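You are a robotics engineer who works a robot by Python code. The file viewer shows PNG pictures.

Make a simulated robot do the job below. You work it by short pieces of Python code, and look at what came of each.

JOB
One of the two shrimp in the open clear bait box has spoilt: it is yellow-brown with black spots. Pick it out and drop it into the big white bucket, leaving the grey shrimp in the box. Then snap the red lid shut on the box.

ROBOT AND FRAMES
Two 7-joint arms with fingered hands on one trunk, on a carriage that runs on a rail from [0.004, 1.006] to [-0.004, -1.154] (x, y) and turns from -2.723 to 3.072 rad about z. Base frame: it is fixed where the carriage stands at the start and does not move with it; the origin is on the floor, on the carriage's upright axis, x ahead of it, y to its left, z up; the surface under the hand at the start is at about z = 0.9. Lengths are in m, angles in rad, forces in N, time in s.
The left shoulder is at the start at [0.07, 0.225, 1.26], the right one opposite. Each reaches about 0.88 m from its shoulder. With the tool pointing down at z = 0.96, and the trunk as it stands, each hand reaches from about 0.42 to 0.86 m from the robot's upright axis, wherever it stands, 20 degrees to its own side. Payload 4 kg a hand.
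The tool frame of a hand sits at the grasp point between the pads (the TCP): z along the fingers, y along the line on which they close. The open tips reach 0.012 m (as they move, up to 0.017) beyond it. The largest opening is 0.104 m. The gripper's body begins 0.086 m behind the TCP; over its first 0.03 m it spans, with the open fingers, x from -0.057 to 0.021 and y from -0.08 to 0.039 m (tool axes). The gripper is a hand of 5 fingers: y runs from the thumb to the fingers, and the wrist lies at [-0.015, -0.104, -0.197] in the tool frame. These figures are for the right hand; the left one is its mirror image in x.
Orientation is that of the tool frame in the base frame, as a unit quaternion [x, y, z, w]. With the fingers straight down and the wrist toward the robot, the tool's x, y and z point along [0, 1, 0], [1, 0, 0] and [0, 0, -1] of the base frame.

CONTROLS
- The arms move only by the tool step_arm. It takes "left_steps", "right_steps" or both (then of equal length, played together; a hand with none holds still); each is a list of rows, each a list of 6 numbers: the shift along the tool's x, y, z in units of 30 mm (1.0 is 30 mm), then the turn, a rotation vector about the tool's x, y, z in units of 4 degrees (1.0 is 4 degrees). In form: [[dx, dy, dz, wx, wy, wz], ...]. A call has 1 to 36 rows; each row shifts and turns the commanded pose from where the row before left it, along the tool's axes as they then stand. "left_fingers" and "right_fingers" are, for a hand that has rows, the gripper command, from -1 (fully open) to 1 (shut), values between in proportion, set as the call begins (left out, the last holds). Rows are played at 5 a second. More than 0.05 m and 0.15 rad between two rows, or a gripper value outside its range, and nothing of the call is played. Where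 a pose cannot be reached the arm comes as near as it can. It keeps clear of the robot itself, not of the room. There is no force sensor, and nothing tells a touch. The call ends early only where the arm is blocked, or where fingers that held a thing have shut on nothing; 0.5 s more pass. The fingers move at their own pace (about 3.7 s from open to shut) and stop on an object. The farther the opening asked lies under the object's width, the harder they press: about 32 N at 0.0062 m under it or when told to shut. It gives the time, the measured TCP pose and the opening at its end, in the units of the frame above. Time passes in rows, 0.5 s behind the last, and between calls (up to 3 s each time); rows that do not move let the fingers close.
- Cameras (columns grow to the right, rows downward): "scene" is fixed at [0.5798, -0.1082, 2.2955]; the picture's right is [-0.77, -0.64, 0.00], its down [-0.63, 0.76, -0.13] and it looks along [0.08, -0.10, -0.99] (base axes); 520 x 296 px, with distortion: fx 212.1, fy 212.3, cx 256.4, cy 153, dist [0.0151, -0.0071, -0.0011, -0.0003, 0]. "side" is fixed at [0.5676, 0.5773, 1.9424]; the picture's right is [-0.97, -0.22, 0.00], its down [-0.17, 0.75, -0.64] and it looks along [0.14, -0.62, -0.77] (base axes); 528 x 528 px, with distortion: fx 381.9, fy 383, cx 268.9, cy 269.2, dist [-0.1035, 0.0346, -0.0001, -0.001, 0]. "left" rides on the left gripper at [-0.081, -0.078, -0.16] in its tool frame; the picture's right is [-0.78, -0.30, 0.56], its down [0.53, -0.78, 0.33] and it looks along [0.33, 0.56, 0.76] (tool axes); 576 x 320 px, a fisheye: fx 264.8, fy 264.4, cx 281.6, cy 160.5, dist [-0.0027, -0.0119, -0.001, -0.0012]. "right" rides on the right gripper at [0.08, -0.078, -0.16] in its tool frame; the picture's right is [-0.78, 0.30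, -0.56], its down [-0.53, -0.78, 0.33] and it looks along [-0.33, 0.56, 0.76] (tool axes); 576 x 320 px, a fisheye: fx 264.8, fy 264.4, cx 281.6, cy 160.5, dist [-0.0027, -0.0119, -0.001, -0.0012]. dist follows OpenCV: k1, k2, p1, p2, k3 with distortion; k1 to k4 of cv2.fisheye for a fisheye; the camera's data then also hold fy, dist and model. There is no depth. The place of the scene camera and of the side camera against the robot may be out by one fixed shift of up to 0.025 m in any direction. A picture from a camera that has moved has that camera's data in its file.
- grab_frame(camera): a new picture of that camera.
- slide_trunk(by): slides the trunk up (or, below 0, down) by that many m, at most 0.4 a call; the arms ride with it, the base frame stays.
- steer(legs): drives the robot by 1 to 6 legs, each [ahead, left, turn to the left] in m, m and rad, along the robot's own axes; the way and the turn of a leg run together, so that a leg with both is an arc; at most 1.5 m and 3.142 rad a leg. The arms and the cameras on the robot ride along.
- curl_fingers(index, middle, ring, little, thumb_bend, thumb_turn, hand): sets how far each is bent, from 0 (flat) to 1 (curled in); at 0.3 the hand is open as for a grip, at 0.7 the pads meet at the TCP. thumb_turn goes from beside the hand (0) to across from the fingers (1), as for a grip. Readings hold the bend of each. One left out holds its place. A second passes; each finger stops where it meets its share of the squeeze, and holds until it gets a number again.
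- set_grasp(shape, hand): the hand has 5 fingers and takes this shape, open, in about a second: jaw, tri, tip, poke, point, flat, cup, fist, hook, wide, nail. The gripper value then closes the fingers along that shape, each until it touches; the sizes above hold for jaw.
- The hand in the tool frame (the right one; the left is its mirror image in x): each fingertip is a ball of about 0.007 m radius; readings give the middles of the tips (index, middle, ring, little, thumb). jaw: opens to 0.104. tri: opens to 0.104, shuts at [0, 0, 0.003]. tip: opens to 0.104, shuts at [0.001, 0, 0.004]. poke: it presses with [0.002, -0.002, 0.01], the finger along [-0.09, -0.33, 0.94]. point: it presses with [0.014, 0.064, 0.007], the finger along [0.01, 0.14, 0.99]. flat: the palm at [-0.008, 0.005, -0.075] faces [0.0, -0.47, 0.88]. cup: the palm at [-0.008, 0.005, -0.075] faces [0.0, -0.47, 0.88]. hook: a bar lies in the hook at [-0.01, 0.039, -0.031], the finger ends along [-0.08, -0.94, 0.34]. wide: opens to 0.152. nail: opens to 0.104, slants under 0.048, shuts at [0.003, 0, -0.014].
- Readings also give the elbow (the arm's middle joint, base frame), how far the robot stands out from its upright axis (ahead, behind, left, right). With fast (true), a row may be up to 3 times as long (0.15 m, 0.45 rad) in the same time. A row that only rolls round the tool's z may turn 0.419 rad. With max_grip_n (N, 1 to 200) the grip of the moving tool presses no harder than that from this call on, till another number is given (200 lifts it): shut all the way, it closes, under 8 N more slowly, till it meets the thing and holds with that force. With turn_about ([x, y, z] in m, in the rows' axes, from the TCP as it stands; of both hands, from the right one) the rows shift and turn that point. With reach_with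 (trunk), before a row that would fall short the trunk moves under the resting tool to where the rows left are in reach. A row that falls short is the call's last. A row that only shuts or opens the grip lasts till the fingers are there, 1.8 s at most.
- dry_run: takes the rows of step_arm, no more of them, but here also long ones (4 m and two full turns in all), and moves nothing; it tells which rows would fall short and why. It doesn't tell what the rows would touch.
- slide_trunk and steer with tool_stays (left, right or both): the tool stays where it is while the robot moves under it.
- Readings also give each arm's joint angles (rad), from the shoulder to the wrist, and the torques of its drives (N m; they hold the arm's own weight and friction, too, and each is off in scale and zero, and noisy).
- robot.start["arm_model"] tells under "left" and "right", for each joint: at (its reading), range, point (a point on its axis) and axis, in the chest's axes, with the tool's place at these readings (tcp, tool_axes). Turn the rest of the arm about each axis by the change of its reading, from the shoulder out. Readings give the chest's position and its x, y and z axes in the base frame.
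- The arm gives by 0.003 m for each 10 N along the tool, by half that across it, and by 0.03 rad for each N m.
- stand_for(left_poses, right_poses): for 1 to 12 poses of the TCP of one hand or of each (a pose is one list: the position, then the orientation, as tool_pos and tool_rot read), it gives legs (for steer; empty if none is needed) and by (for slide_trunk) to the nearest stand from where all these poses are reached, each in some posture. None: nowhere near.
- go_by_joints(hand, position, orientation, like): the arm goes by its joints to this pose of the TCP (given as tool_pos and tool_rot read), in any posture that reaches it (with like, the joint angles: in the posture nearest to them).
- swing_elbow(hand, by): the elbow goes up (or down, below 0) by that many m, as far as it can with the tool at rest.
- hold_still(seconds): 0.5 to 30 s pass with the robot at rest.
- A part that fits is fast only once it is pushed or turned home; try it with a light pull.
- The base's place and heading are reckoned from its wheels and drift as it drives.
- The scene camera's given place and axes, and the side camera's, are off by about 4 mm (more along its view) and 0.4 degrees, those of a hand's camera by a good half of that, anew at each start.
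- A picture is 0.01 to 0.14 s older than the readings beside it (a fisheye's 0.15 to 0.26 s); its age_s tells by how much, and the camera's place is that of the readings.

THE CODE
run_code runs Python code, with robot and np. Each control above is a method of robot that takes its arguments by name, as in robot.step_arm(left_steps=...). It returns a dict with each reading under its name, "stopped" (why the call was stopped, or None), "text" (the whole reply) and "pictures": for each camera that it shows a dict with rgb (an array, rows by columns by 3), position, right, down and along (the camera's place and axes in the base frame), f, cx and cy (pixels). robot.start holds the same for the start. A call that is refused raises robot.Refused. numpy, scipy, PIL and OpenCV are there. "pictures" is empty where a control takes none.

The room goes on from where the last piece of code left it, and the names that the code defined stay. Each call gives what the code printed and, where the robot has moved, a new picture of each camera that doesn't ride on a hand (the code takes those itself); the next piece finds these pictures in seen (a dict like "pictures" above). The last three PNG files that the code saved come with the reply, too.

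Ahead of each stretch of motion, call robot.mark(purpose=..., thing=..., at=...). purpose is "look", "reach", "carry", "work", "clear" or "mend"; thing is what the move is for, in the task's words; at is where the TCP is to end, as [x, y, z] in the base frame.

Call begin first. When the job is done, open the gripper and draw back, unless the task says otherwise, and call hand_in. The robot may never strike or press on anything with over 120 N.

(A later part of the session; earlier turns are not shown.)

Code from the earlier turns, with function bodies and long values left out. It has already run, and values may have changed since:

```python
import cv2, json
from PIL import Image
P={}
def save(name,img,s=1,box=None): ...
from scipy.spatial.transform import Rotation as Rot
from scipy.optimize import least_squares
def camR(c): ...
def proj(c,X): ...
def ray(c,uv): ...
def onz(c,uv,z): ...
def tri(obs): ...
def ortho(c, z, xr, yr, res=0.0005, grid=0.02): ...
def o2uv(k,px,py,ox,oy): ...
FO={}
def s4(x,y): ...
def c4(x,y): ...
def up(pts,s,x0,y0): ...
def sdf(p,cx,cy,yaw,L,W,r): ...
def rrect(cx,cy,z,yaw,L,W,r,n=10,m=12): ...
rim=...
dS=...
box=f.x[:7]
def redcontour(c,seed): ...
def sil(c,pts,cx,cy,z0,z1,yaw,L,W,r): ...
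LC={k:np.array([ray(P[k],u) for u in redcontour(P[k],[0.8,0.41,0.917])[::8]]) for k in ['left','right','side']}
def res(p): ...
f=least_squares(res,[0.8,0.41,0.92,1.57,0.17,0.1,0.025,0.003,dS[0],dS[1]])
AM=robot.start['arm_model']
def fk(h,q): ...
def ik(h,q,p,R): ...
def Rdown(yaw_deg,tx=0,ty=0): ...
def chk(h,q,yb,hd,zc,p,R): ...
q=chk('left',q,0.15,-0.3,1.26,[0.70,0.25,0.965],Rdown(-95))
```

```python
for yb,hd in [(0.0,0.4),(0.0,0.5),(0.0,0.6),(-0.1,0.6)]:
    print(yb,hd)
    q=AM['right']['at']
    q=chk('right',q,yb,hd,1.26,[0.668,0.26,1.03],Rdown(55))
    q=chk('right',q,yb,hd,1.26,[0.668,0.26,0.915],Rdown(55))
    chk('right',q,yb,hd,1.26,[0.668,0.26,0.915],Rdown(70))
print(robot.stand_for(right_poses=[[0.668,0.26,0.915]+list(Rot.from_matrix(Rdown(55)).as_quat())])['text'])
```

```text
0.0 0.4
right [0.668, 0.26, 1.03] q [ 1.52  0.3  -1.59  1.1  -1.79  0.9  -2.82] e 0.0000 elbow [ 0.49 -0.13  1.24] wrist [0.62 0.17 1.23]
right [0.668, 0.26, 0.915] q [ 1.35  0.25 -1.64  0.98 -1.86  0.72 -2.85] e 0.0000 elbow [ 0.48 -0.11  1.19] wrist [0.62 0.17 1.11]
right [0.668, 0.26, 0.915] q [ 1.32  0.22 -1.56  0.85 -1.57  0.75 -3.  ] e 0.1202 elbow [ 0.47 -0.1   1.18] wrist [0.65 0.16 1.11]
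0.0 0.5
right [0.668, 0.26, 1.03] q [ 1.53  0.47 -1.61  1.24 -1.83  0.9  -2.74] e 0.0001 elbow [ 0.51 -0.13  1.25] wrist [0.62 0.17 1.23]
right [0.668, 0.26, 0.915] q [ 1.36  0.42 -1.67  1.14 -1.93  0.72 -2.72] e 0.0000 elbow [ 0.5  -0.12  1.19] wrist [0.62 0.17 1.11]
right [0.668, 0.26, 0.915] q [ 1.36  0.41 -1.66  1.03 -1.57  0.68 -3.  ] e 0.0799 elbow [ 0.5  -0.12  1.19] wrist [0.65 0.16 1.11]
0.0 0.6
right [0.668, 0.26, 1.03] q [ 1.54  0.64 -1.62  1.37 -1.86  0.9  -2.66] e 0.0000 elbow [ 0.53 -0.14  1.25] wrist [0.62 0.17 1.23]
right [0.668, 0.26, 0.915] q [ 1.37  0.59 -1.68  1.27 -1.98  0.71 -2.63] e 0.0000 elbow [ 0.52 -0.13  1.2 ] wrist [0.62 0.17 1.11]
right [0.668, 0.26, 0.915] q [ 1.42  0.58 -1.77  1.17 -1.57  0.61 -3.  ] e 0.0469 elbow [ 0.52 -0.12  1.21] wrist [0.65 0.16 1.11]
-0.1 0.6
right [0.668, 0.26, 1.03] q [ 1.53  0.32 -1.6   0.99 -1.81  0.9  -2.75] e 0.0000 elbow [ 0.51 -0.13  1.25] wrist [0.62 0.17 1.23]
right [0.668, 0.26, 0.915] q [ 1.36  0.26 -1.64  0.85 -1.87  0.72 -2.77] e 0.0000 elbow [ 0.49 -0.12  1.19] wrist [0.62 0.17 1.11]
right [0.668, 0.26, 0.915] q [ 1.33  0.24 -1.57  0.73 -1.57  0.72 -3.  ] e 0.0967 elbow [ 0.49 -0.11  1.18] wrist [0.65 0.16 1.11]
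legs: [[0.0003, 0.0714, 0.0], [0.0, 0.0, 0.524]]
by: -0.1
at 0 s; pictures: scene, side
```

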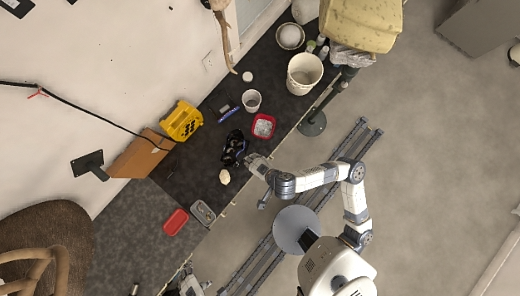

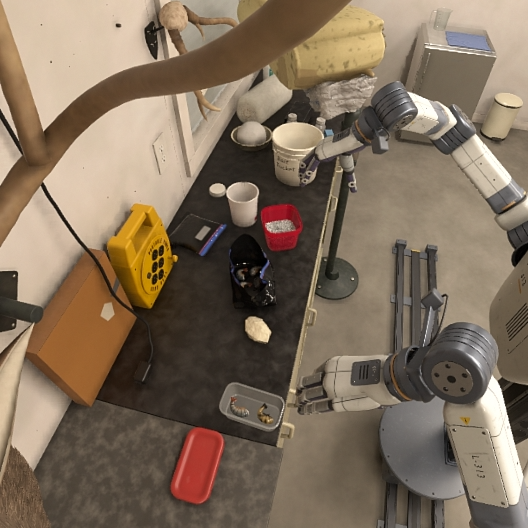

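```python
S={}
def upd(r,show=True):
    S.update({k:v for k,v in r.items() if k!='pictures'})
    if show: print('stopped',r['stopped'],'t',r.get('time'),'base',r.get('robot x, y, heading'),'chest',r.get('chest position'))
    return r
def show(h):
    for k in ['tool_pos','tool_rot','width','bend','fingertips','joint angles','joint torques','elbow']: print(h,k,S[h+'_'+k])
def grab(c):
    r=robot.grab_frame(camera=c); return r['pictures'][c]
robot.mark(purpose='reach',thing='spoilt shrimp',at=[0.669,0.26,0.917])
r=upd(robot.steer(legs=[[0,0,0.6]]))
r=upd(robot.set_grasp(shape='tip',hand='right'))
show('right')
P1={c:grab(c) for c in ['side','scene','left','right']}
save('a.png',P1['right']['rgb'],2); save('b.png',P1['left']['rgb'],2); save('c.png',P1['side']['rgb'],5,(200,240,400,400))
```

```text
stopped None t 2.2 base [0.0063, 0.001, 0.596] chest [0.0005, -0.0013, 1.2594]
stopped None t 3.1 base [0.0064, 0.001, 0.596] chest [0.0006, -0.0004, 1.2594]
right tool_pos [0.5805, 0.2301, 1.3733]
right tool_rot [0.467, 0.884, 0.0, 0.0]
right width 0.0978
right bend [0.31, 0.92, 0.93, 0.92, 0.33, 0.97]
right fingertips [[0.0, 0.0575, 0.0018], [-0.0087, -0.0033, -0.0462], [-0.0251, -0.0061, -0.0524], [-0.037, -0.0098, -0.0547], [-0.0003, -0.0589, 0.0023]]
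right joint angles [2.128, 0.52, -1.468, 1.36, -1.66, 1.611, -2.307]
right joint torques [16.53, -2.28, 7.76, -1.85, -0.45, -0.52, -0.12]
right elbow [0.4832, -0.1267, 1.4237]
at 7 s; pictures: scene, side, a.png, b.png, c.png
```

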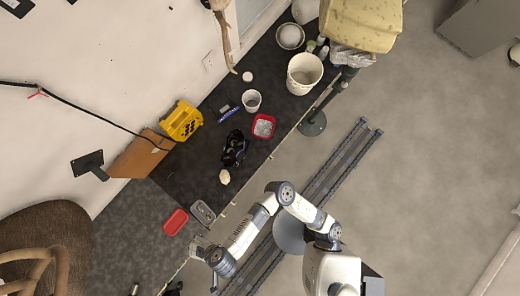

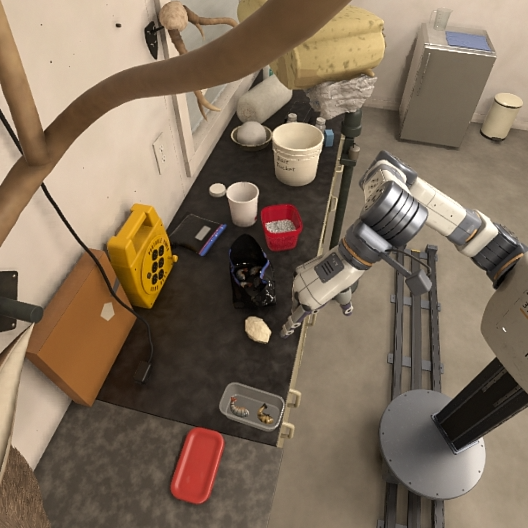

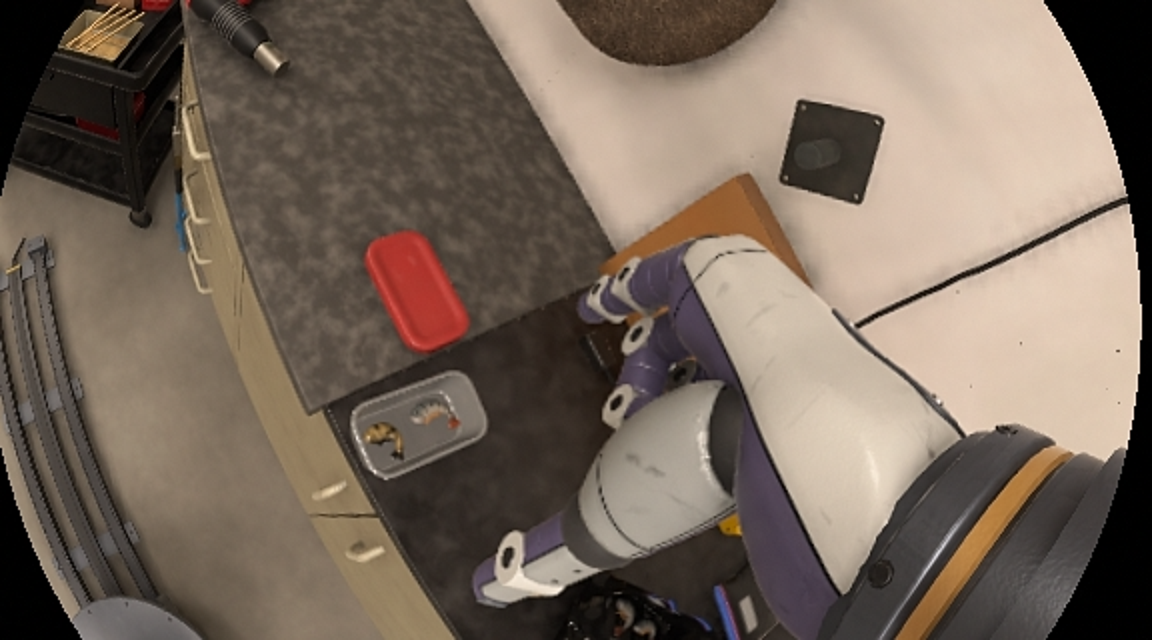

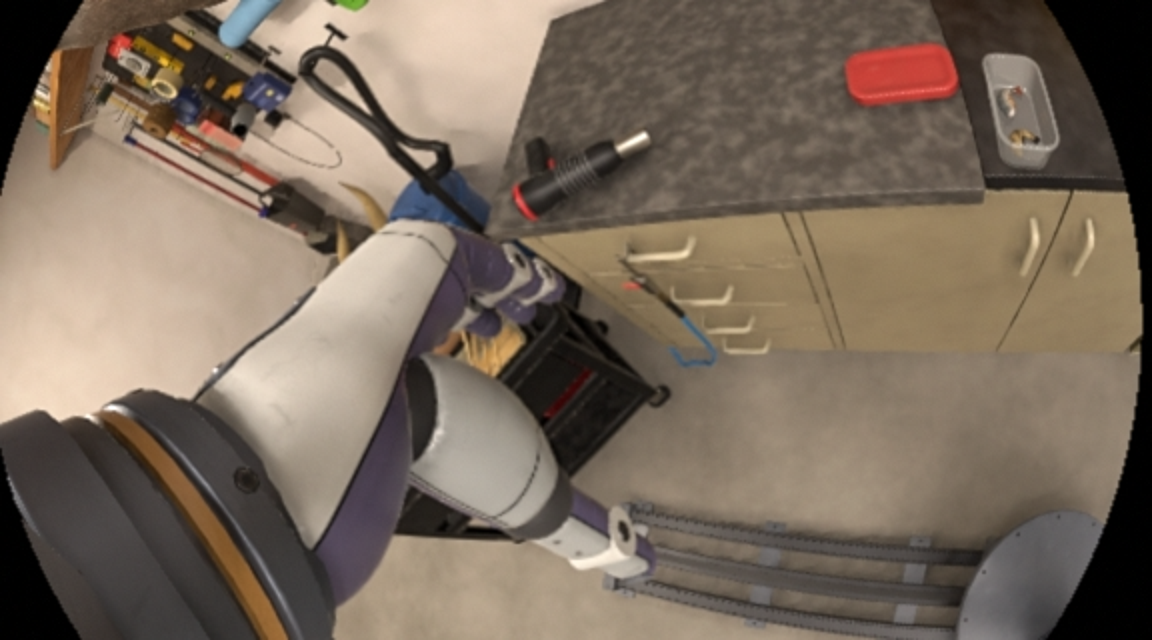

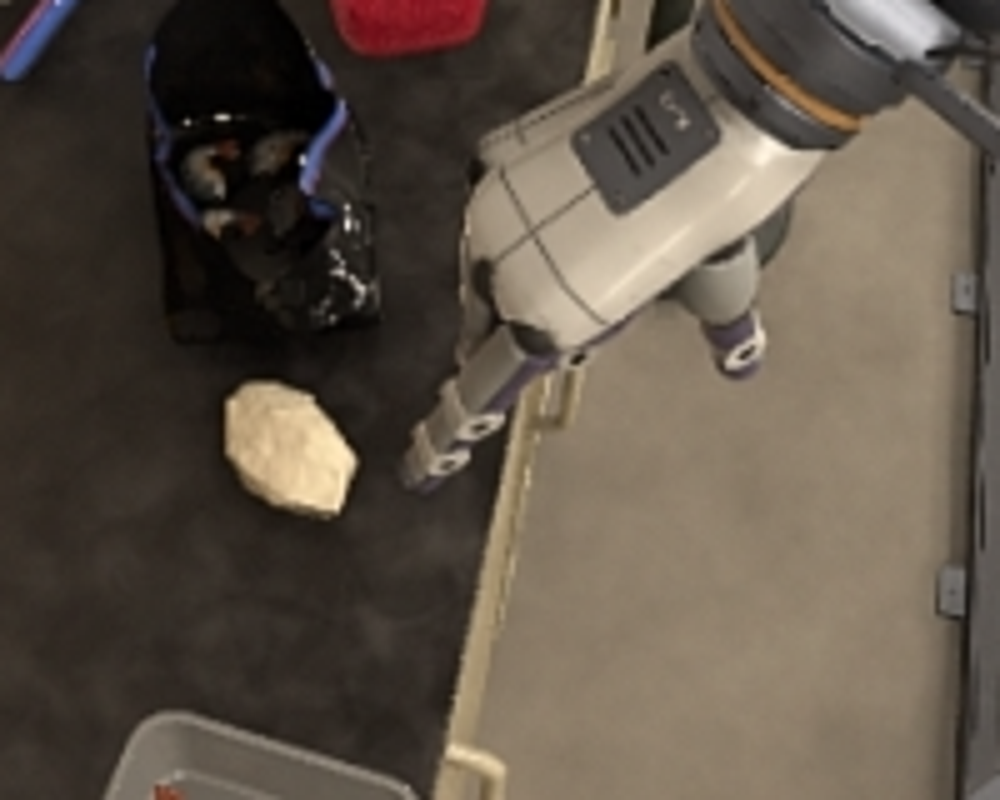

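```python
from scipy.interpolate import CubicSpline, PchipInterpolator
from scipy.spatial.transform import Slerp
def pose(h): return np.array(S[h+'_tool_pos']),Rot.from_quat(S[h+'_tool_rot']).as_matrix()
def ease(n):
    t=np.arange(n+1)/n
    return 0.35*t+0.65*(3*t**2-2*t**3)
def bez(ctrl,s):
    c=np.array(ctrl,float)
    while len(c)>1: c=c[:-1]*(1-s)+c[1:]*s
    return c[0]
def path(p0,R0,p1,R1,n,via=(),rs=(0,1)):
    sl=Slerp([0,1],Rot.from_matrix([R0,R1]))
    return [(bez([p0,*via,p1],s),sl(np.clip((s-rs[0])/(rs[1]-rs[0]),0,1)).as_matrix()) for s in ease(n)]
def rows(ps):
    out=[]
    for (a,A),(b,B) in zip(ps[:-1],ps[1:]):
        out.append([float(v) for v in np.r_[A.T@(b-a)/0.03,Rot.from_matrix(A.T@B).as_rotvec()/np.radians(4)]])
    return out
def move(h,p1,R1,n,via=(),g=None,rs=(0,1),dry=False,frm=None,**kw):
    p0,R0=frm if frm is not None else pose(h)
    a={h+'_steps':rows(path(p0,R0,np.array(p1,float),R1,n,via,rs))}
    if dry:
        print(robot.dry_run(**a)['text']); return
    if g is not None: a[h+'_fingers']=g
    r=upd(robot.step_arm(**a,**kw))
    p,R=pose(h); print('err',(p-p1).round(4),np.degrees(Rot.from_matrix(R@R1.T).as_rotvec()).round(2),'w',S[h+'_width'])
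    return r
move('right',[0.655,0.255,1.06],Rdown(55),14,via=[[0.64,0.25,1.22]],dry=True)
r=move('right',[0.655,0.255,1.06],Rdown(55),14,via=[[0.64,0.25,1.22]],g=0.33)
show('right')
P2={c:grab(c) for c in ['side','scene','left','right']}; S2=dict(S)
save('a.png',P2['right']['rgb'],2); save('b.png',P2['left']['rgb'],6,(400,0,576,120)); save('c.png',P2['side']['rgb'],5,(200,280,400,440))
```

```text
every row is in reach
right fingertips at the last pose, as now bent (base frame): [[0.689, 0.302, 1.057], [0.661, 0.246, 1.106], [0.672, 0.235, 1.114], [0.68, 0.227, 1.12], [0.621, 0.205, 1.057]]
stopped None t 12.6 base [0.0064, 0.001, 0.596] chest [0.0009, -0.0004, 1.2595]
err [ 0.001  -0.0005 -0.0011] [-0.03 -0.11 -0.02] w 0.0332
right tool_pos [0.656, 0.2545, 1.0589]
right tool_rot [0.301, 0.954, 0.0, 0.001]
right width 0.0332
right bend [0.56, 0.93, 0.95, 0.96, 0.58, 1.0]
right fingertips [[0.0004, 0.0237, 0.0041], [-0.0083, -0.0033, -0.0476], [-0.0247, -0.0065, -0.0548], [-0.0356, -0.0077, -0.0619], [-0.0005, -0.0263, 0.0041]]
right joint angles [1.588, 0.668, -1.609, 1.442, -1.855, 0.963, -2.63]
right joint torques [18.15, -1.03, 9.3, 0.42, -0.21, -0.78, 0.02]
right elbow [0.528, -0.1477, 1.2642]
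at 13 s; pictures: scene, side, a.png, b.png, c.png
```

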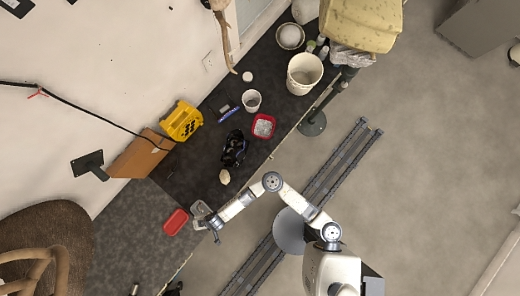

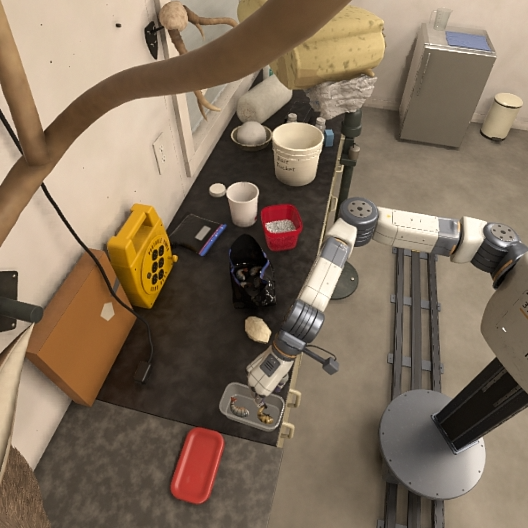

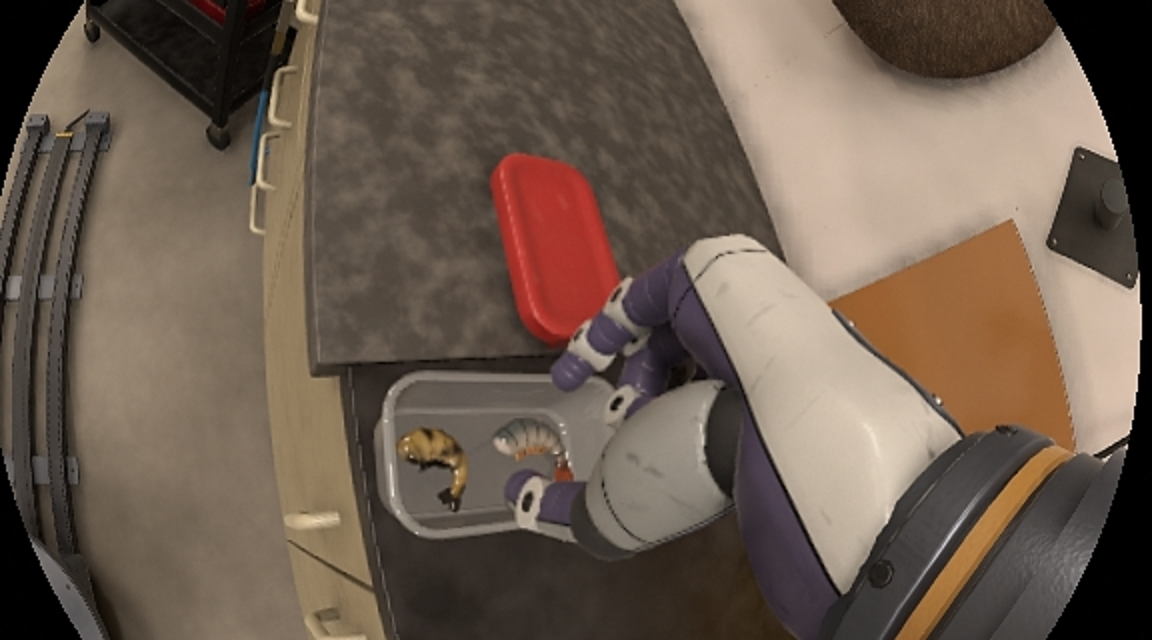

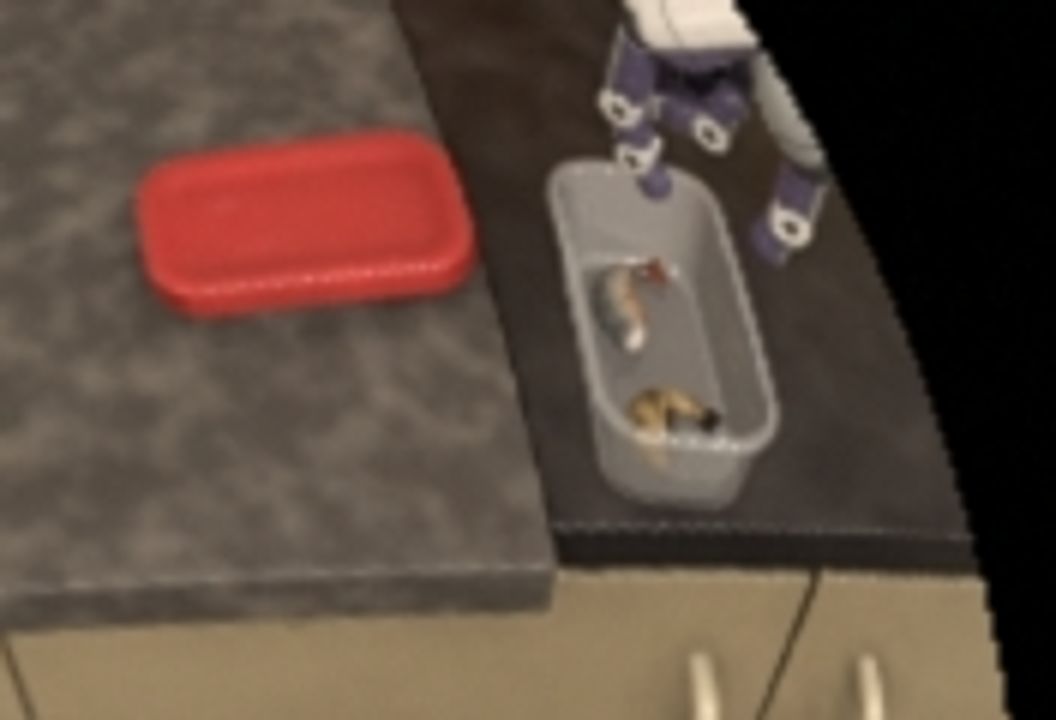

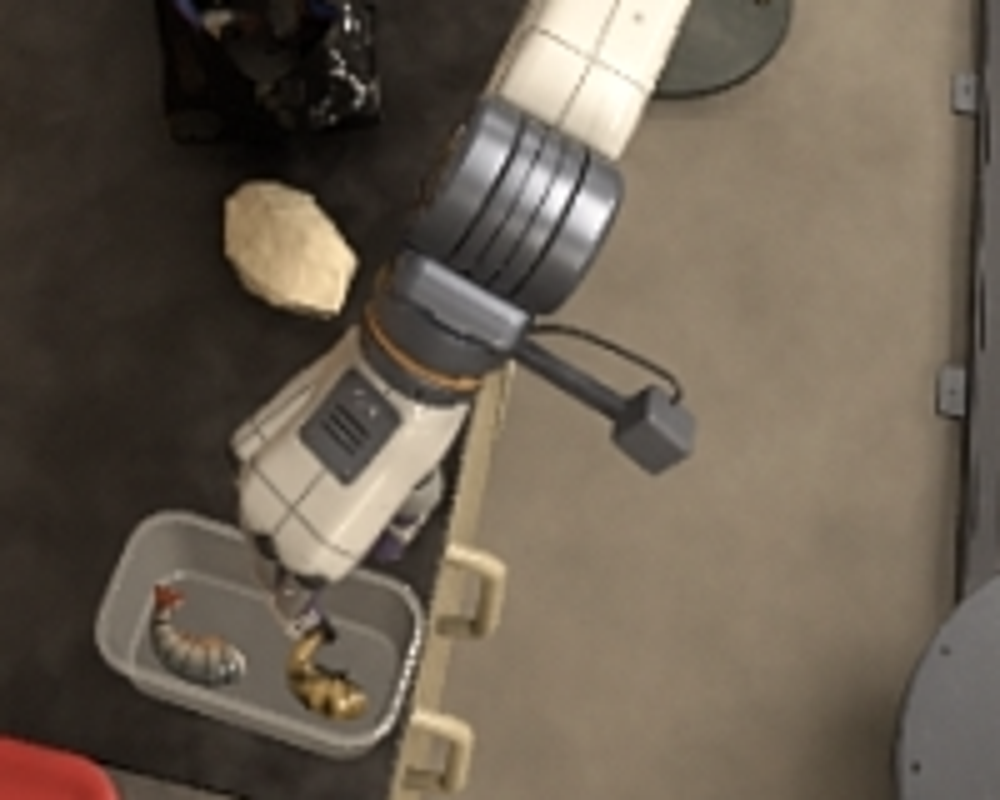

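```python
def overlay(c,box,s,curves=(),pts=(),balls=()):
    im=np.array(Image.fromarray(c['rgb']).crop(box).resize((int((box[2]-box[0])*s),int((box[3]-box[1])*s)),Image.BICUBIC))
    f=lambda X:(proj(c,X)-box[:2]+.5)*s-.5
    cols=[(0,255,0),(0,255,255),(255,255,0),(255,0,255)]
    for i,C in enumerate(curves): cv2.polylines(im,[np.round(f(C)).astype(np.int32)],True,cols[i%4],1,cv2.LINE_AA)
    for X in pts: cv2.drawMarker(im,tuple(int(round(v)) for v in f(X)[0]),(0,255,0),cv2.MARKER_CROSS,10,1)
    for X,rad in balls:
        v=X-c['position']; v=v/np.linalg.norm(v); a=np.cross(v,[0,0,1.]); a/=np.linalg.norm(a); b=np.cross(v,a)
        C=[X+rad*(a*np.cos(t)+b*np.sin(t)) for t in np.linspace(0,6.283,30)]
        cv2.polylines(im,[np.round(f(C)).astype(np.int32)],True,(0,255,0),1,cv2.LINE_AA)
    return im
def tips(h,St=None):
    St=St or S
    return np.array(St[h+'_tool_pos'])+Rot.from_quat(St[h+'_tool_rot']).apply(St[h+'_fingertips'])
T=tips('right')
save('a.png',overlay(P2['right'],(170,120,370,290),6,[rrect(*box)],balls=[(T[0],.007),(T[4],.007)]))
save('b.png',overlay(P1['right'],(145,105,265,250),8,[rrect(*box)]))
ims=[ortho(c,0.915,(0.6,0.8),(0.18,0.32),0.0004,0.02) for c in [P2['right'],P1['right'],P['right'],P['left'],P1['left'],P['side']]]
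save('c.png',np.vstack([np.hstack(ims[:3]),np.hstack(ims[3:])]))
```

```text
at 13 s; pictures: a.png, b.png, c.png
```

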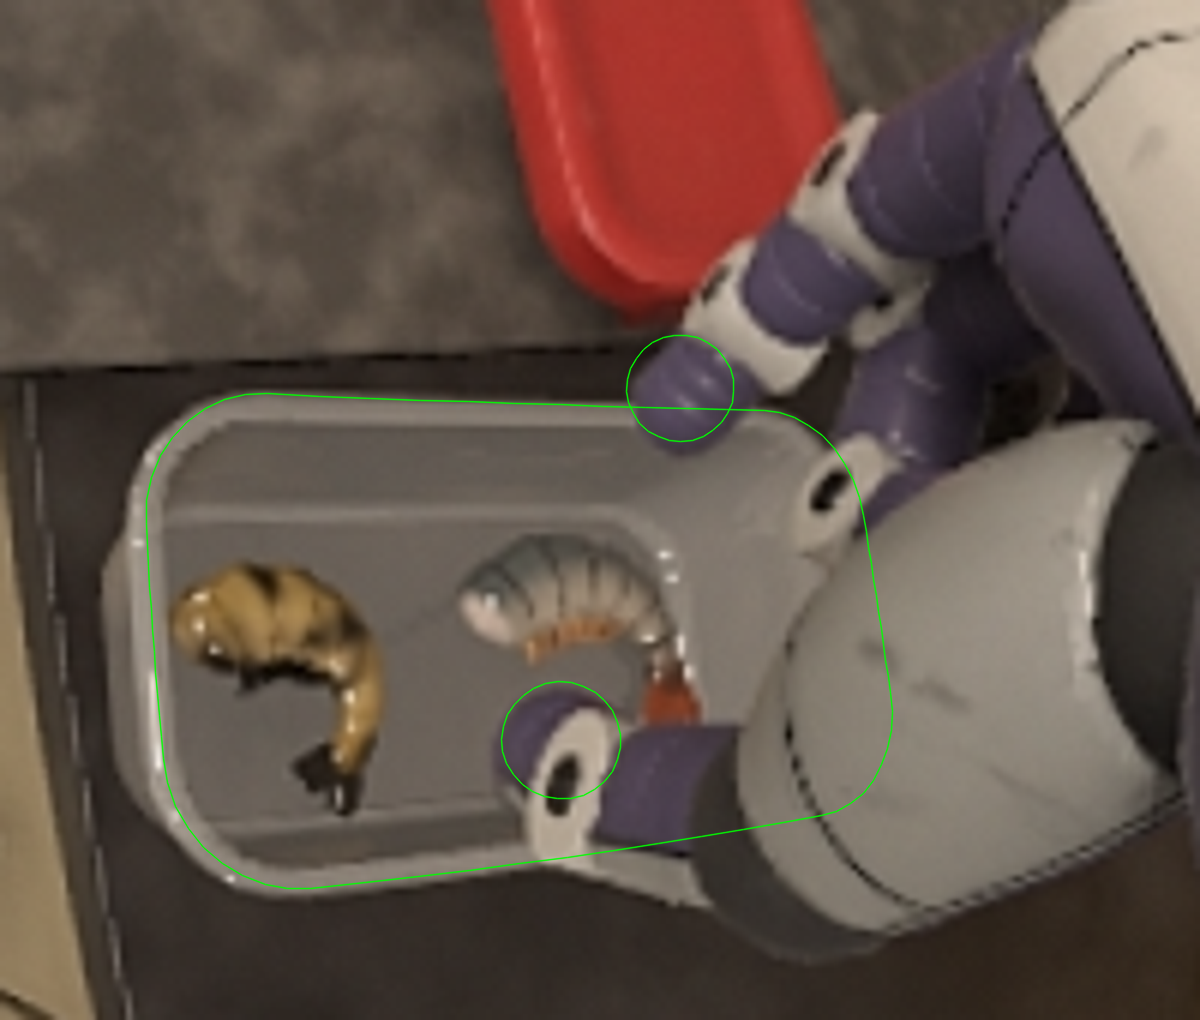

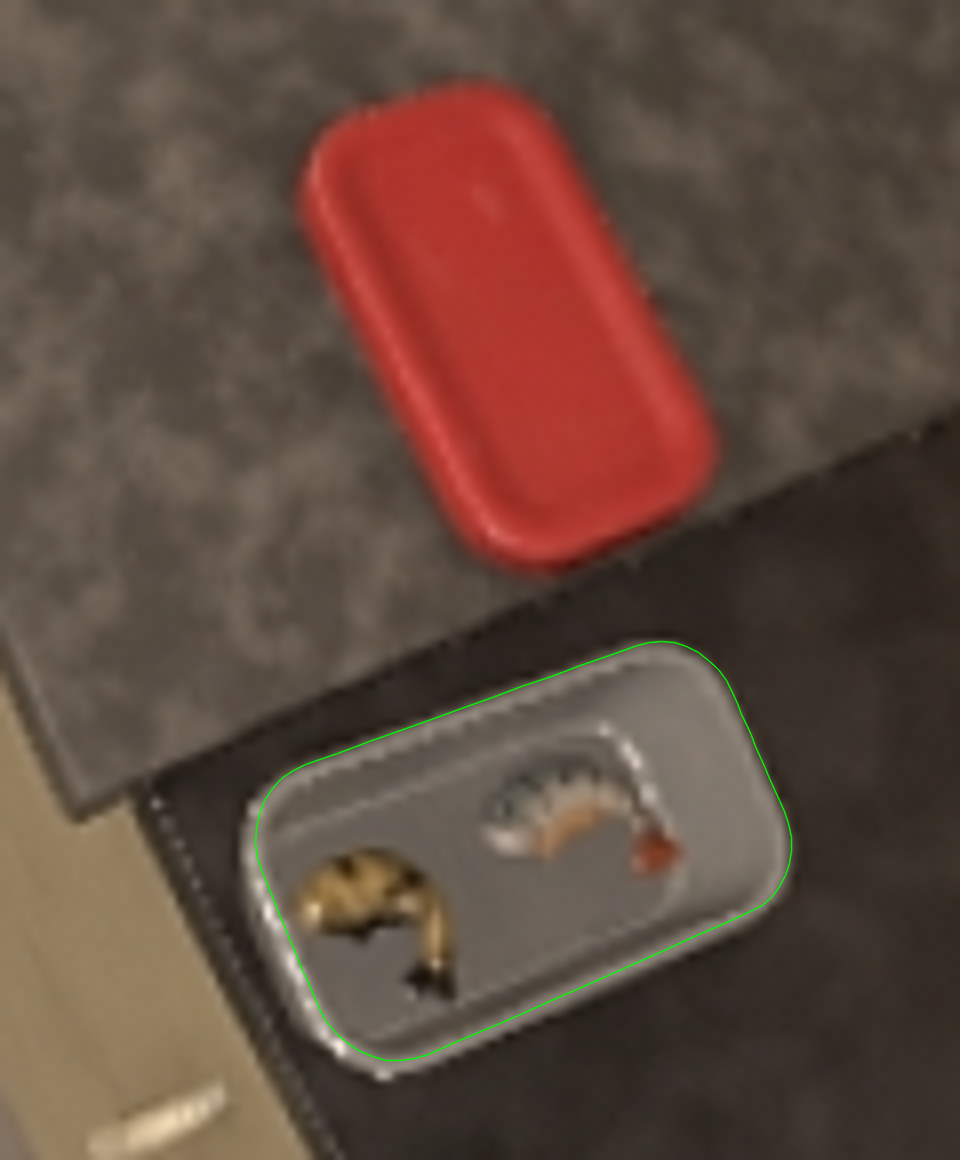

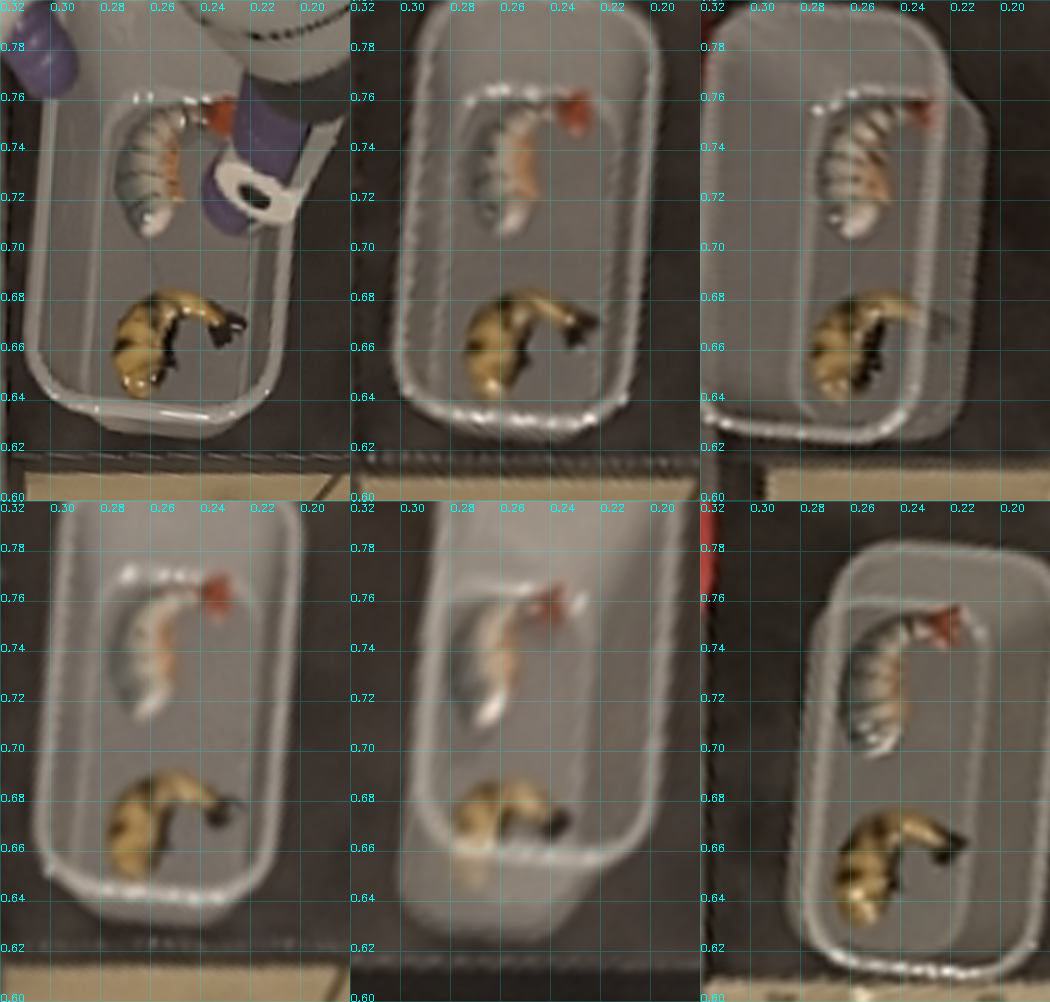

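```python
views={'side':P1['side'],'r0':P['right'],'r1':P1['right'],'r2':P2['right'],'l0':P['left'],'l1':P1['left']}
def gray(c,z,x,y,h,res=0.001):
    im=ortho(c,z,(x-h,x+h),(y-h,y+h),res,0).astype(np.float32).mean(2)
    n=int(round(2*h/res)); im=im[:n,:n]
    return cv2.GaussianBlur(im,(0,0),2)-cv2.GaussianBlur(im,(0,0),12)
def match(ref,c,x,y,z=0.905,h=0.03,sr=0.025):
    a=gray(ref,z,x,y,h+sr); k=int(round(sr/0.001)); a=a[k:-k,k:-k]; b=gray(c,z,x,y,h+sr)
    m=cv2.matchTemplate(b,a,cv2.TM_CCOEFF_NORMED); _,v,_,(j,i)=cv2.minMaxLoc(m)
    if v<0.72 or min(i,j)==0 or max(i,j)>=m.shape[0]-1 or a.std()<0.5: return None
    di=0.5*(m[i-1,j]-m[i+1,j])/(m[i-1,j]-2*v+m[i+1,j]); dj=0.5*(m[i,j-1]-m[i,j+1])/(m[i,j-1]-2*v+m[i,j+1])
    return proj(c,[x-(i+di-k)*0.001,y-(j+dj-k)*0.001,z])[0]
tracks=[]
for x in np.arange(0.645,1.2,0.04):
    for y in np.arange(0.365,0.9,0.04):
        if 0.715<x<0.905 and y<0.55: continue
        o={'r1':proj(views['r1'],[x,y,0.905])[0]}
        if not(10<o['r1'][1]): continue
        for k,c in views.items():
            if k!='r1':
                u=match(views['r1'],c,x,y)
                if u is not None:o[k]=u
        if len(o)>2: tracks.append(((x,y),o))
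print(len(tracks),{k:sum(k in o for _,o in tracks) for k in views})
def adj(c,d):
    R=camR(c); c=dict(c); c['position']=c['position']+R.T@d[:3]
    R2=(R.T@Rot.from_rotvec(d[3:]).as_matrix()).T
    c['right'],c['down'],c['along']=R2; return c
def badj(c,b,yb=0):
    c=dict(c); C=Rot.from_euler('z',b[2]).as_matrix(); o=np.array([0,yb,0])
    c['position']=C@(c['position']-o)+o+[b[0],b[1],0]
    for k in('right','down','along'): c[k]=C@c[k]
    return c
TR={k:(np.array([i for i,(_,o) in enumerate(tracks) if k in o]),np.array([camR(views[k])@ray(views[k],o[k]) for _,o in tracks if k in o])) for k in views}
tipobs=up([(684,399),(553,746)],6,170,120)
def cams(p):
    V={'side':adj(views['side'],p[12:18])}
    for i,k in enumerate(['r0','r1','r2','l0','l1']):
        c=adj(views[k],(p[0:6] if k[0]=='r' else p[6:12])+p[22+6*i:28+6*i])
        V[k]=badj(c,p[18:21]) if k[1]=='0' else c
    return V
def res(p):
    V=cams(p); G={}; sm=np.zeros((len(tracks),2)); n=np.zeros(len(tracks))
    for k,(ix,v) in TR.items():
        w=v@camR(V[k]); X=(V[k]['position']+w*((p[21]-V[k]['position'][2])/w[:,2])[:,None])[:,:2]; G[k]=X; sm[ix]+=X; n[ix]+=1
    sm/=n[:,None]
    out=[((G[k]-sm[TR[k][0]])/0.0007).ravel() for k in TR]
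    out.append(((proj(V['r2'],T[[0,4]])-tipobs)/1.0).ravel())
    sg=np.r_[[.002]*3,[.004]*3,[.002]*3,[.004]*3,[.015]*3,[.007]*3,.001,.002,.003]
    out.append(p[:21]/sg); out.append(p[22:]/np.tile([.0004]*3+[.001]*3,5))
    return np.concatenate(out)
p0=np.zeros(52);p0[21]=0.905
f=least_squares(res,p0,loss='soft_l1',x_scale=0.001); cal=f.x
sd=np.sqrt(np.diag(np.linalg.inv(f.jac.T@f.jac)))
np.set_printoptions(suppress=True,linewidth=150)
print(cal[:22].round(4),sd[:22].round(4),np.median(np.abs(f.fun)))
V=cams(cal)
ims=[ortho(V[k],0.915,(0.6,0.8),(0.18,0.32),0.0004,0.02) for k in ['r2','r1','r0','l0','l1','side']]
save('c.png',np.vstack([np.hstack(ims[:3]),np.hstack(ims[3:])]))
def toolplane(c,St,h,x=0,yr=(-0.1,0.08),zr=(-0.12,0.03),res=0.0003):
    ys=np.arange(yr[0],yr[1],res); zs=np.arange(zr[0],zr[1],res); Z,Y=np.meshgrid(zs,ys,indexing='ij')
    X=np.array(St[h+'_tool_pos'])+Rot.from_quat(St[h+'_tool_rot']).apply(np.c_[np.full(Y.size,x),Y.ravel(),Z.ravel()])
    uv=proj(c,X).astype(np.float32); im=cv2.remap(c['rgb'],uv[:,0].reshape(Y.shape),uv[:,1].reshape(Y.shape),cv2.INTER_CUBIC); ov=im.copy()
    for y in np.arange(yr[0],yr[1],0.01): k=int(round((y-yr[0])/res)); cv2.line(ov,(k,0),(k,im.shape[0]),(0,255,255)); cv2.putText(im,'%d'%round(y*1000),(k,10),0,0.35,(0,255,255))
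    for z in np.arange(zr[0],zr[1],0.01): k=int(round((z-zr[0])/res)); cv2.line(ov,(0,k),(im.shape[1],k),(0,255,255)); cv2.putText(im,'%d'%round(z*1000),(0,k),0,0.35,(0,255,255))
    return cv2.addWeighted(im,0.8,ov,0.2,0)
save('a.png',np.hstack([toolplane(V['r2'],S2,'right'),toolplane(adj(P2['left'],cal[6:12]),S2,'right')]))
```

```text
98 {'side': 41, 'r0': 34, 'r1': 98, 'r2': 68, 'l0': 58, 'l1': 65}
[ 0.0002 -0.0012  0.001   0.0018  0.0001 -0.0001 -0.0013  0.0052 -0.0008 -0.0007  0.0049  0.     -0.022   0.0053  0.0139 -0.0086  0.0031 -0.0081
  0.     -0.001  -0.0003  0.8949] [0.0008 0.0008 0.0016 0.0017 0.0013 0.0019 0.0016 0.0014 0.0014 0.0017 0.0017 0.0019 0.0053 0.0054 0.0042 0.0055 0.0046 0.0032 0.0008 0.0014 0.0013
 0.0024] 0.1843443835181091
at 13 s; pictures: c.png, a.png
```

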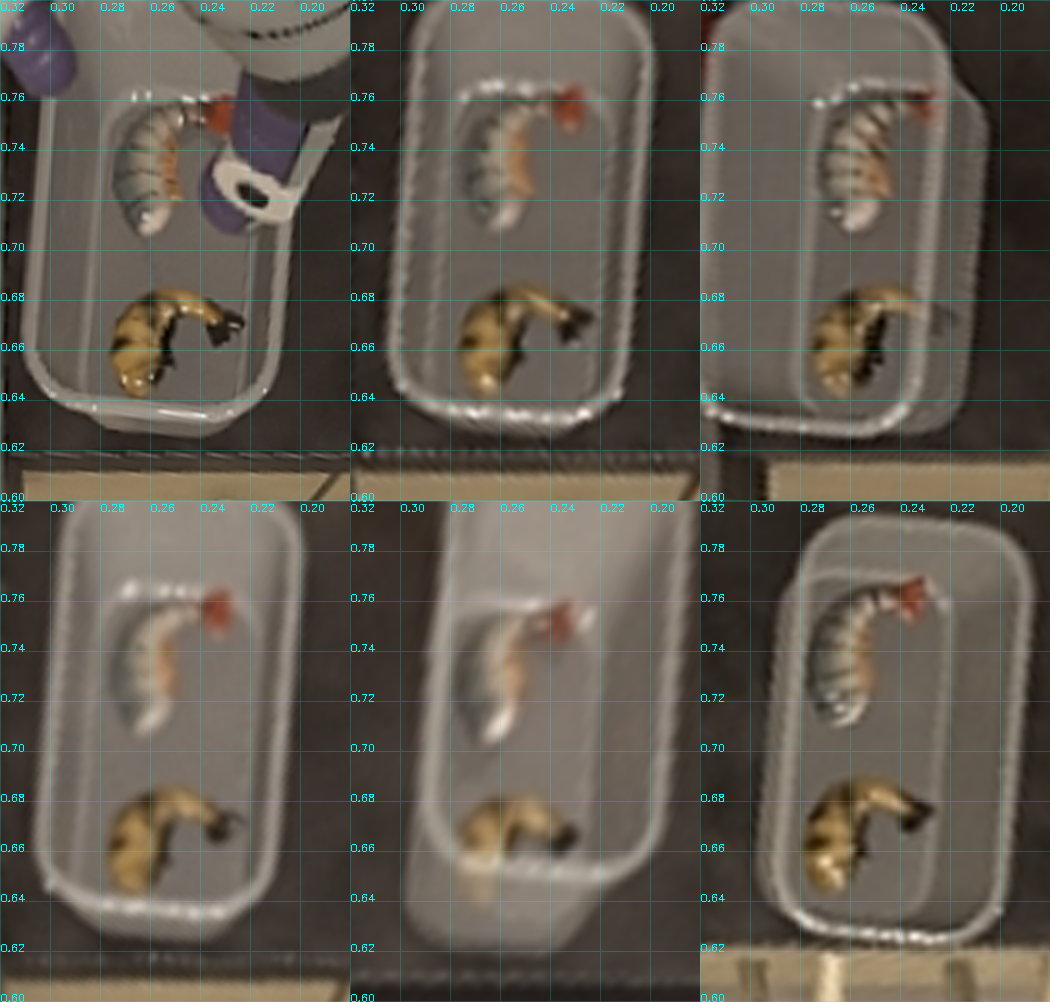

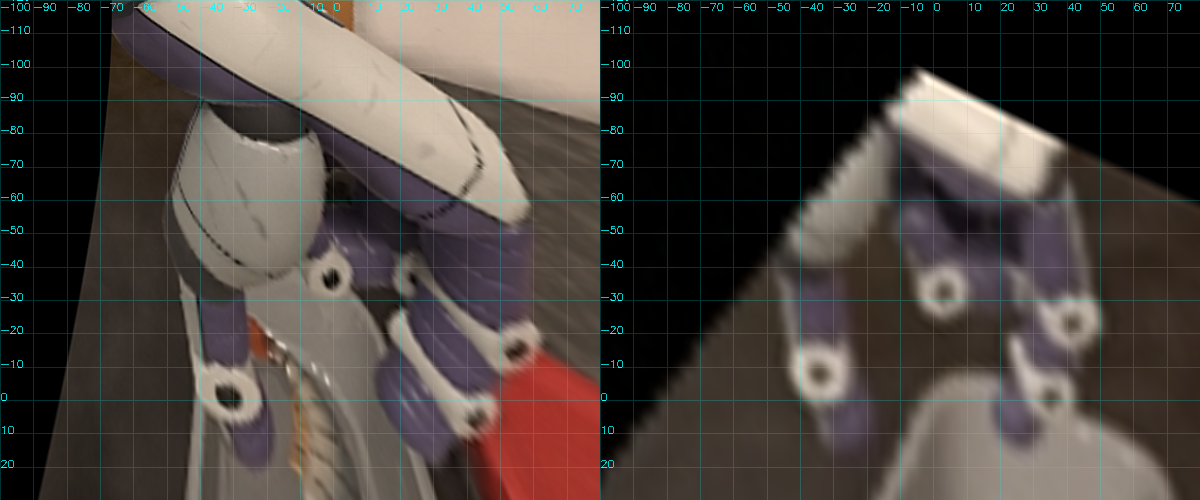

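```python
rimV={'l0':rim['left'],'r0':rim['right'],'side':rim['side'],
'r2':up([(142,520),(160,455),(200,420),(260,406),(400,410),(550,415),(780,417),(146,620),(155,730),(175,815),(225,868),(290,886),(400,876),(500,862)],6,170,120),
'r1':up([(250,840),(268,798),(310,772),(450,722),(600,667),(665,652),(712,672),(750,755),(783,835),(782,885),(745,917),(600,985),(450,1052),(390,1070),(342,1048),(300,970),(265,895)],8,145,105),
'l1':up([(553,190),(570,166),(600,163),(700,190),(730,262),(755,340),(774,405),(765,435),(730,447),(680,443),(625,432),(597,400),(580,320),(565,250)],6,400,0)}
def fitrim(obs,V,p0):
    def res(p):
        return np.concatenate([sdf(np.array([onz(V[k],u,p[2]) for u in pts]),p[0],p[1],*p[3:7]) for k,pts in obs.items()])
    f=least_squares(res,p0); print(f.x.round(4),np.std(f.fun)); return f.x
box=fitrim(rimV,V,box)
_=fitrim({k:rimV[k] for k in('r0','r1','r2')},V,box)
flo={'r2':up([(180,520),(300,513),(450,513),(600,513),(650,535),(230,832),(330,819),(480,800)],6,170,120),
'r1':up([(280,835),(400,790),(550,735),(360,1035),(500,990),(640,925),(678,890),(650,795)],8,145,105),
'r0':up([(290,810),(315,765),(400,685),(500,580)],8,0,35),
'l0':up([(622,310),(665,420),(720,540),(790,250),(830,330),(880,420)],7,280,100),
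'side':up([(440,225),(520,250),(600,277),(635,305),(392,280),(385,310)],5,150,350)}
floor=fitrim(flo,V,[0.7,0.254,0.9,-0.08,0.14,0.068,0.015])
for n,o in {'spot':{'r2':up([(262,578)],6,170,120)[0],'r1':up([(345,865)],8,145,105)[0],'l0':up([(762,490)],7,280,100)[0],'r0':up([(358,757)],8,0,35)[0],'side':up([(575,358)],5,150,350)[0]},
 'tail':{'r2':up([(325,775)],6,170,120)[0],'r1':up([(432,980)],8,145,105)[0],'l0':up([(857,430)],7,280,100)[0],'r0':up([(464,822)],8,0,35)[0],'side':up([(574,278)],5,150,350)[0],'l1':up([(710,420)],6,400,0)[0]}}.items():
    print(n,tri([(V[k],u) for k,u in o.items()]))
```

```text
[ 0.7037  0.2525  0.9533 -0.0868  0.1597  0.087   0.0241] 0.0009628706132933088
[ 0.703   0.2514  0.9564 -0.0893  0.1591  0.0862  0.0231] 0.0005535428101814717
[ 0.7062  0.2523  0.8942 -0.0972  0.1327  0.0675  0.012 ] 0.0013848914460657452
spot (array([0.66612157, 0.27210922, 0.91095809]), [array([1.9, 0.7]), array([0.8, 0.1]), array([0.1, 2.2]), array([-0.4,  0.2]), array([-0.5, -0.5])])
tail (array([0.67468111, 0.22983337, 0.90182393]), [array([1.1, 0.7]), array([0. , 0.2]), array([ 0.2, -0.5]), array([-0.3,  0.1]), array([0.3, 0.6]), array([-0.3, -0. ])])
at 13 s; pictures: none, as the robot has not moved
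```

```python
box=np.array([0.7035,0.252,0.955,-0.088,0.1595,0.0866,0.0235])
balls={'itip':([0,.022,.004],.007),'idip':([.001,.028,-.008],.009),'ipip':([.003,.036,-.029],.0105),'iprox':([.005,.034,-.045],.0105),
'ttip':([0,-.024,.004],.007),'tdip':([0,-.031,-.012],.010),'tpip':([0,-.034,-.04],.012),'tb':([0,-.03,-.052],.013),
'mpip':([-.011,.026,-.036],.0105),'mdip':([-.009,.0,-.034],.009),'rpip':([-.028,.022,-.04],.0105),'rdip':([-.026,-.002,-.041],.009),'lpip':([-.043,.018,-.047],.0105),'ldip':([-.038,-.003,-.049],.009)}
def clear(p,R):
    out={}
    for n,(b,rad) in balls.items():
        X=p+R@np.array(b); best=1
        for z in np.linspace(0.9,0.955,23):
            t=(0.955-z)/0.057
            d=-sdf(X[None],box[0],box[1],box[3],0.1555-0.018*t,0.083-0.014*t,0.0215-0.006*t)[0]
            best=min(best,np.hypot(max(d,0),X[2]-z)-rad)
        out[n]=best
    return sorted([(round(v*1000,1),k) for k,v in out.items()])[:3]
for yaw in (30,38,45,52):
    for tx in (-6,0,6):
        R=Rdown(yaw,tx)
        for c in ([0.673,0.2605,0.911],[0.672,0.258,0.911]):
            print(yaw,tx,R[:,2].round(2),c,[(float(a),b) for a,b in clear(np.array(c),R)])
```

```text
30 -6 [ 0.09  0.05 -0.99] [0.673, 0.2605, 0.911] [(2.1, 'tpip'), (2.5, 'ipip'), (3.3, 'ldip')]
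30 -6 [ 0.09  0.05 -0.99] [0.672, 0.258, 0.911] [(1.0, 'ldip'), (1.3, 'tpip'), (3.8, 'tdip')]
30 0 [ 0.  0. -1.] [0.673, 0.2605, 0.911] [(0.2, 'ipip'), (1.6, 'iprox'), (5.3, 'idip')]
30 0 [ 0.  0. -1.] [0.672, 0.258, 0.911] [(2.8, 'ipip'), (3.9, 'ldip'), (4.2, 'iprox')]
30 6 [-0.09 -0.05 -0.99] [0.673, 0.2605, 0.911] [(-1.9, 'ipip'), (-1.3, 'iprox'), (4.6, 'idip')]
30 6 [-0.09 -0.05 -0.99] [0.672, 0.258, 0.911] [(0.6, 'ipip'), (1.2, 'iprox'), (6.7, 'ldip')]
38 -6 [ 0.08  0.06 -0.99] [0.673, 0.2605, 0.911] [(-0.8, 'ipip'), (2.4, 'iprox'), (3.4, 'idip')]
38 -6 [ 0.08  0.06 -0.99] [0.672, 0.258, 0.911] [(1.7, 'ipip'), (3.2, 'ldip'), (3.7, 'tpip')]
38 0 [ 0.  0. -1.] [0.673, 0.2605, 0.911] [(-3.4, 'ipip'), (-1.6, 'iprox'), (2.4, 'idip')]
38 0 [ 0.  0. -1.] [0.672, 0.258, 0.911] [(-0.8, 'ipip'), (1.0, 'iprox'), (4.9, 'idip')]
38 6 [-0.08 -0.06 -0.99] [0.673, 0.2605, 0.911] [(-5.8, 'ipip'), (-5.0, 'iprox'), (1.5, 'idip')]
38 6 [-0.08 -0.06 -0.99] [0.672, 0.258, 0.911] [(-3.3, 'ipip'), (-2.5, 'iprox'), (4.1, 'idip')]
45 -6 [ 0.07  0.07 -0.99] [0.673, 0.2605, 0.911] [(-3.3, 'ipip'), (0.6, 'iprox'), (1.2, 'idip')]
45 -6 [ 0.07  0.07 -0.99] [0.672, 0.258, 0.911] [(-0.7, 'ipip'), (2.5, 'tpip'), (3.0, 'iprox')]
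45 0 [ 0.  0. -1.] [0.673, 0.2605, 0.911] [(-6.1, 'ipip'), (-4.0, 'iprox'), (0.1, 'idip')]
45 0 [ 0.  0. -1.] [0.672, 0.258, 0.911] [(-3.6, 'ipip'), (-1.4, 'iprox'), (2.7, 'idip')]
45 6 [-0.07 -0.07 -0.99] [0.673, 0.2605, 0.911] [(-8.6, 'ipip'), (-7.8, 'iprox'), (-0.8, 'idip')]
45 6 [-0.07 -0.07 -0.99] [0.672, 0.258, 0.911] [(-6.2, 'ipip'), (-5.2, 'iprox'), (1.8, 'idip')]
52 -6 [ 0.06  0.08 -0.99] [0.673, 0.2605, 0.911] [(-5.3, 'ipip'), (-0.9, 'iprox'), (-0.6, 'idip')]
52 -6 [ 0.06  0.08 -0.99] [0.672, 0.258, 0.911] [(-2.8, 'ipip'), (-0.2, 'tpip'), (1.4, 'iprox')]
52 0 [ 0.  0. -1.] [0.673, 0.2605, 0.911] [(-8.5, 'ipip'), (-5.9, 'iprox'), (-1.8, 'idip')]
52 0 [ 0.  0. -1.] [0.672, 0.258, 0.911] [(-5.9, 'ipip'), (-3.4, 'iprox'), (0.8, 'idip')]
52 6 [-0.06 -0.08 -0.99] [0.673, 0.2605, 0.911] [(-10.0, 'iprox'), (-9.4, 'ipip'), (-2.7, 'idip')]
52 6 [-0.06 -0.08 -0.99] [0.672, 0.258, 0.911] [(-8.6, 'ipip'), (-7.5, 'iprox'), (-0.2, 'idip')]
at 13 s; pictures: none, as the robot has not moved
```

```python
Rg=Rdown(39,-6); pg=np.array([0.6735,0.2578,0.911])
robot.mark(purpose='reach',thing='spoilt shrimp',at=pg.tolist())
r=move('right',pg+[0.001,0,0.042],Rg,9,via=[pg+[0,0,0.09]],g=0.44,rs=(0,0.85))
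show('right')
P3={c:grab(c) for c in ['side','scene','left','right']}; S3=dict(S)
def RC(c): return adj(c,cal[0:6])
def LCam(c): return adj(c,cal[6:12])
def SC(c): return adj(c,cal[12:18])
T3=tips('right'); dz=np.array([0,0,pg[2]-S['right_tool_pos'][2]])
save('a.png',overlay(RC(P3['right']),(150,90,400,310),5,[rrect(*box)],balls=[(T3[0],.007),(T3[4],.007),(T3[0]+dz,.007),(T3[4]+dz,.007)]))
save('b.png',overlay(LCam(P3['left']),(460,0,576,110),9,[rrect(*box)],balls=[(T3[0],.007),(T3[4],.007)]))
save('c.png',overlay(SC(P3['side']),(210,350,310,440),9,[rrect(*box)],balls=[(T3[0],.007),(T3[4],.007)]))
```

```text
stopped None t 14.8 base [0.0063, 0.001, 0.596] chest [0.0008, -0.0005, 1.2595]
err [-0.001   0.0008  0.0004] [0.2  0.22 0.25] w 0.029
right tool_pos [0.6735, 0.2586, 0.9534]
right tool_rot [0.428, 0.902, 0.048, 0.02]
right width 0.029
right bend [0.59, 0.93, 0.95, 0.96, 0.59, 1.0]
right fingertips [[0.0005, 0.0209, 0.0036], [-0.0083, -0.0033, -0.0476], [-0.0247, -0.0065, -0.0548], [-0.0372, -0.0075, -0.062], [-0.0013, -0.0238, 0.003]]
right joint angles [1.401, 0.63, -1.669, 1.433, -2.325, 0.862, -2.098]
right joint torques [17.84, 0.27, 9.07, 1.48, -0.49, -0.49, -0.03]
right elbow [0.5189, -0.137, 1.21]
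at 15 s; pictures: scene, side, a.png, b.png, c.png
```

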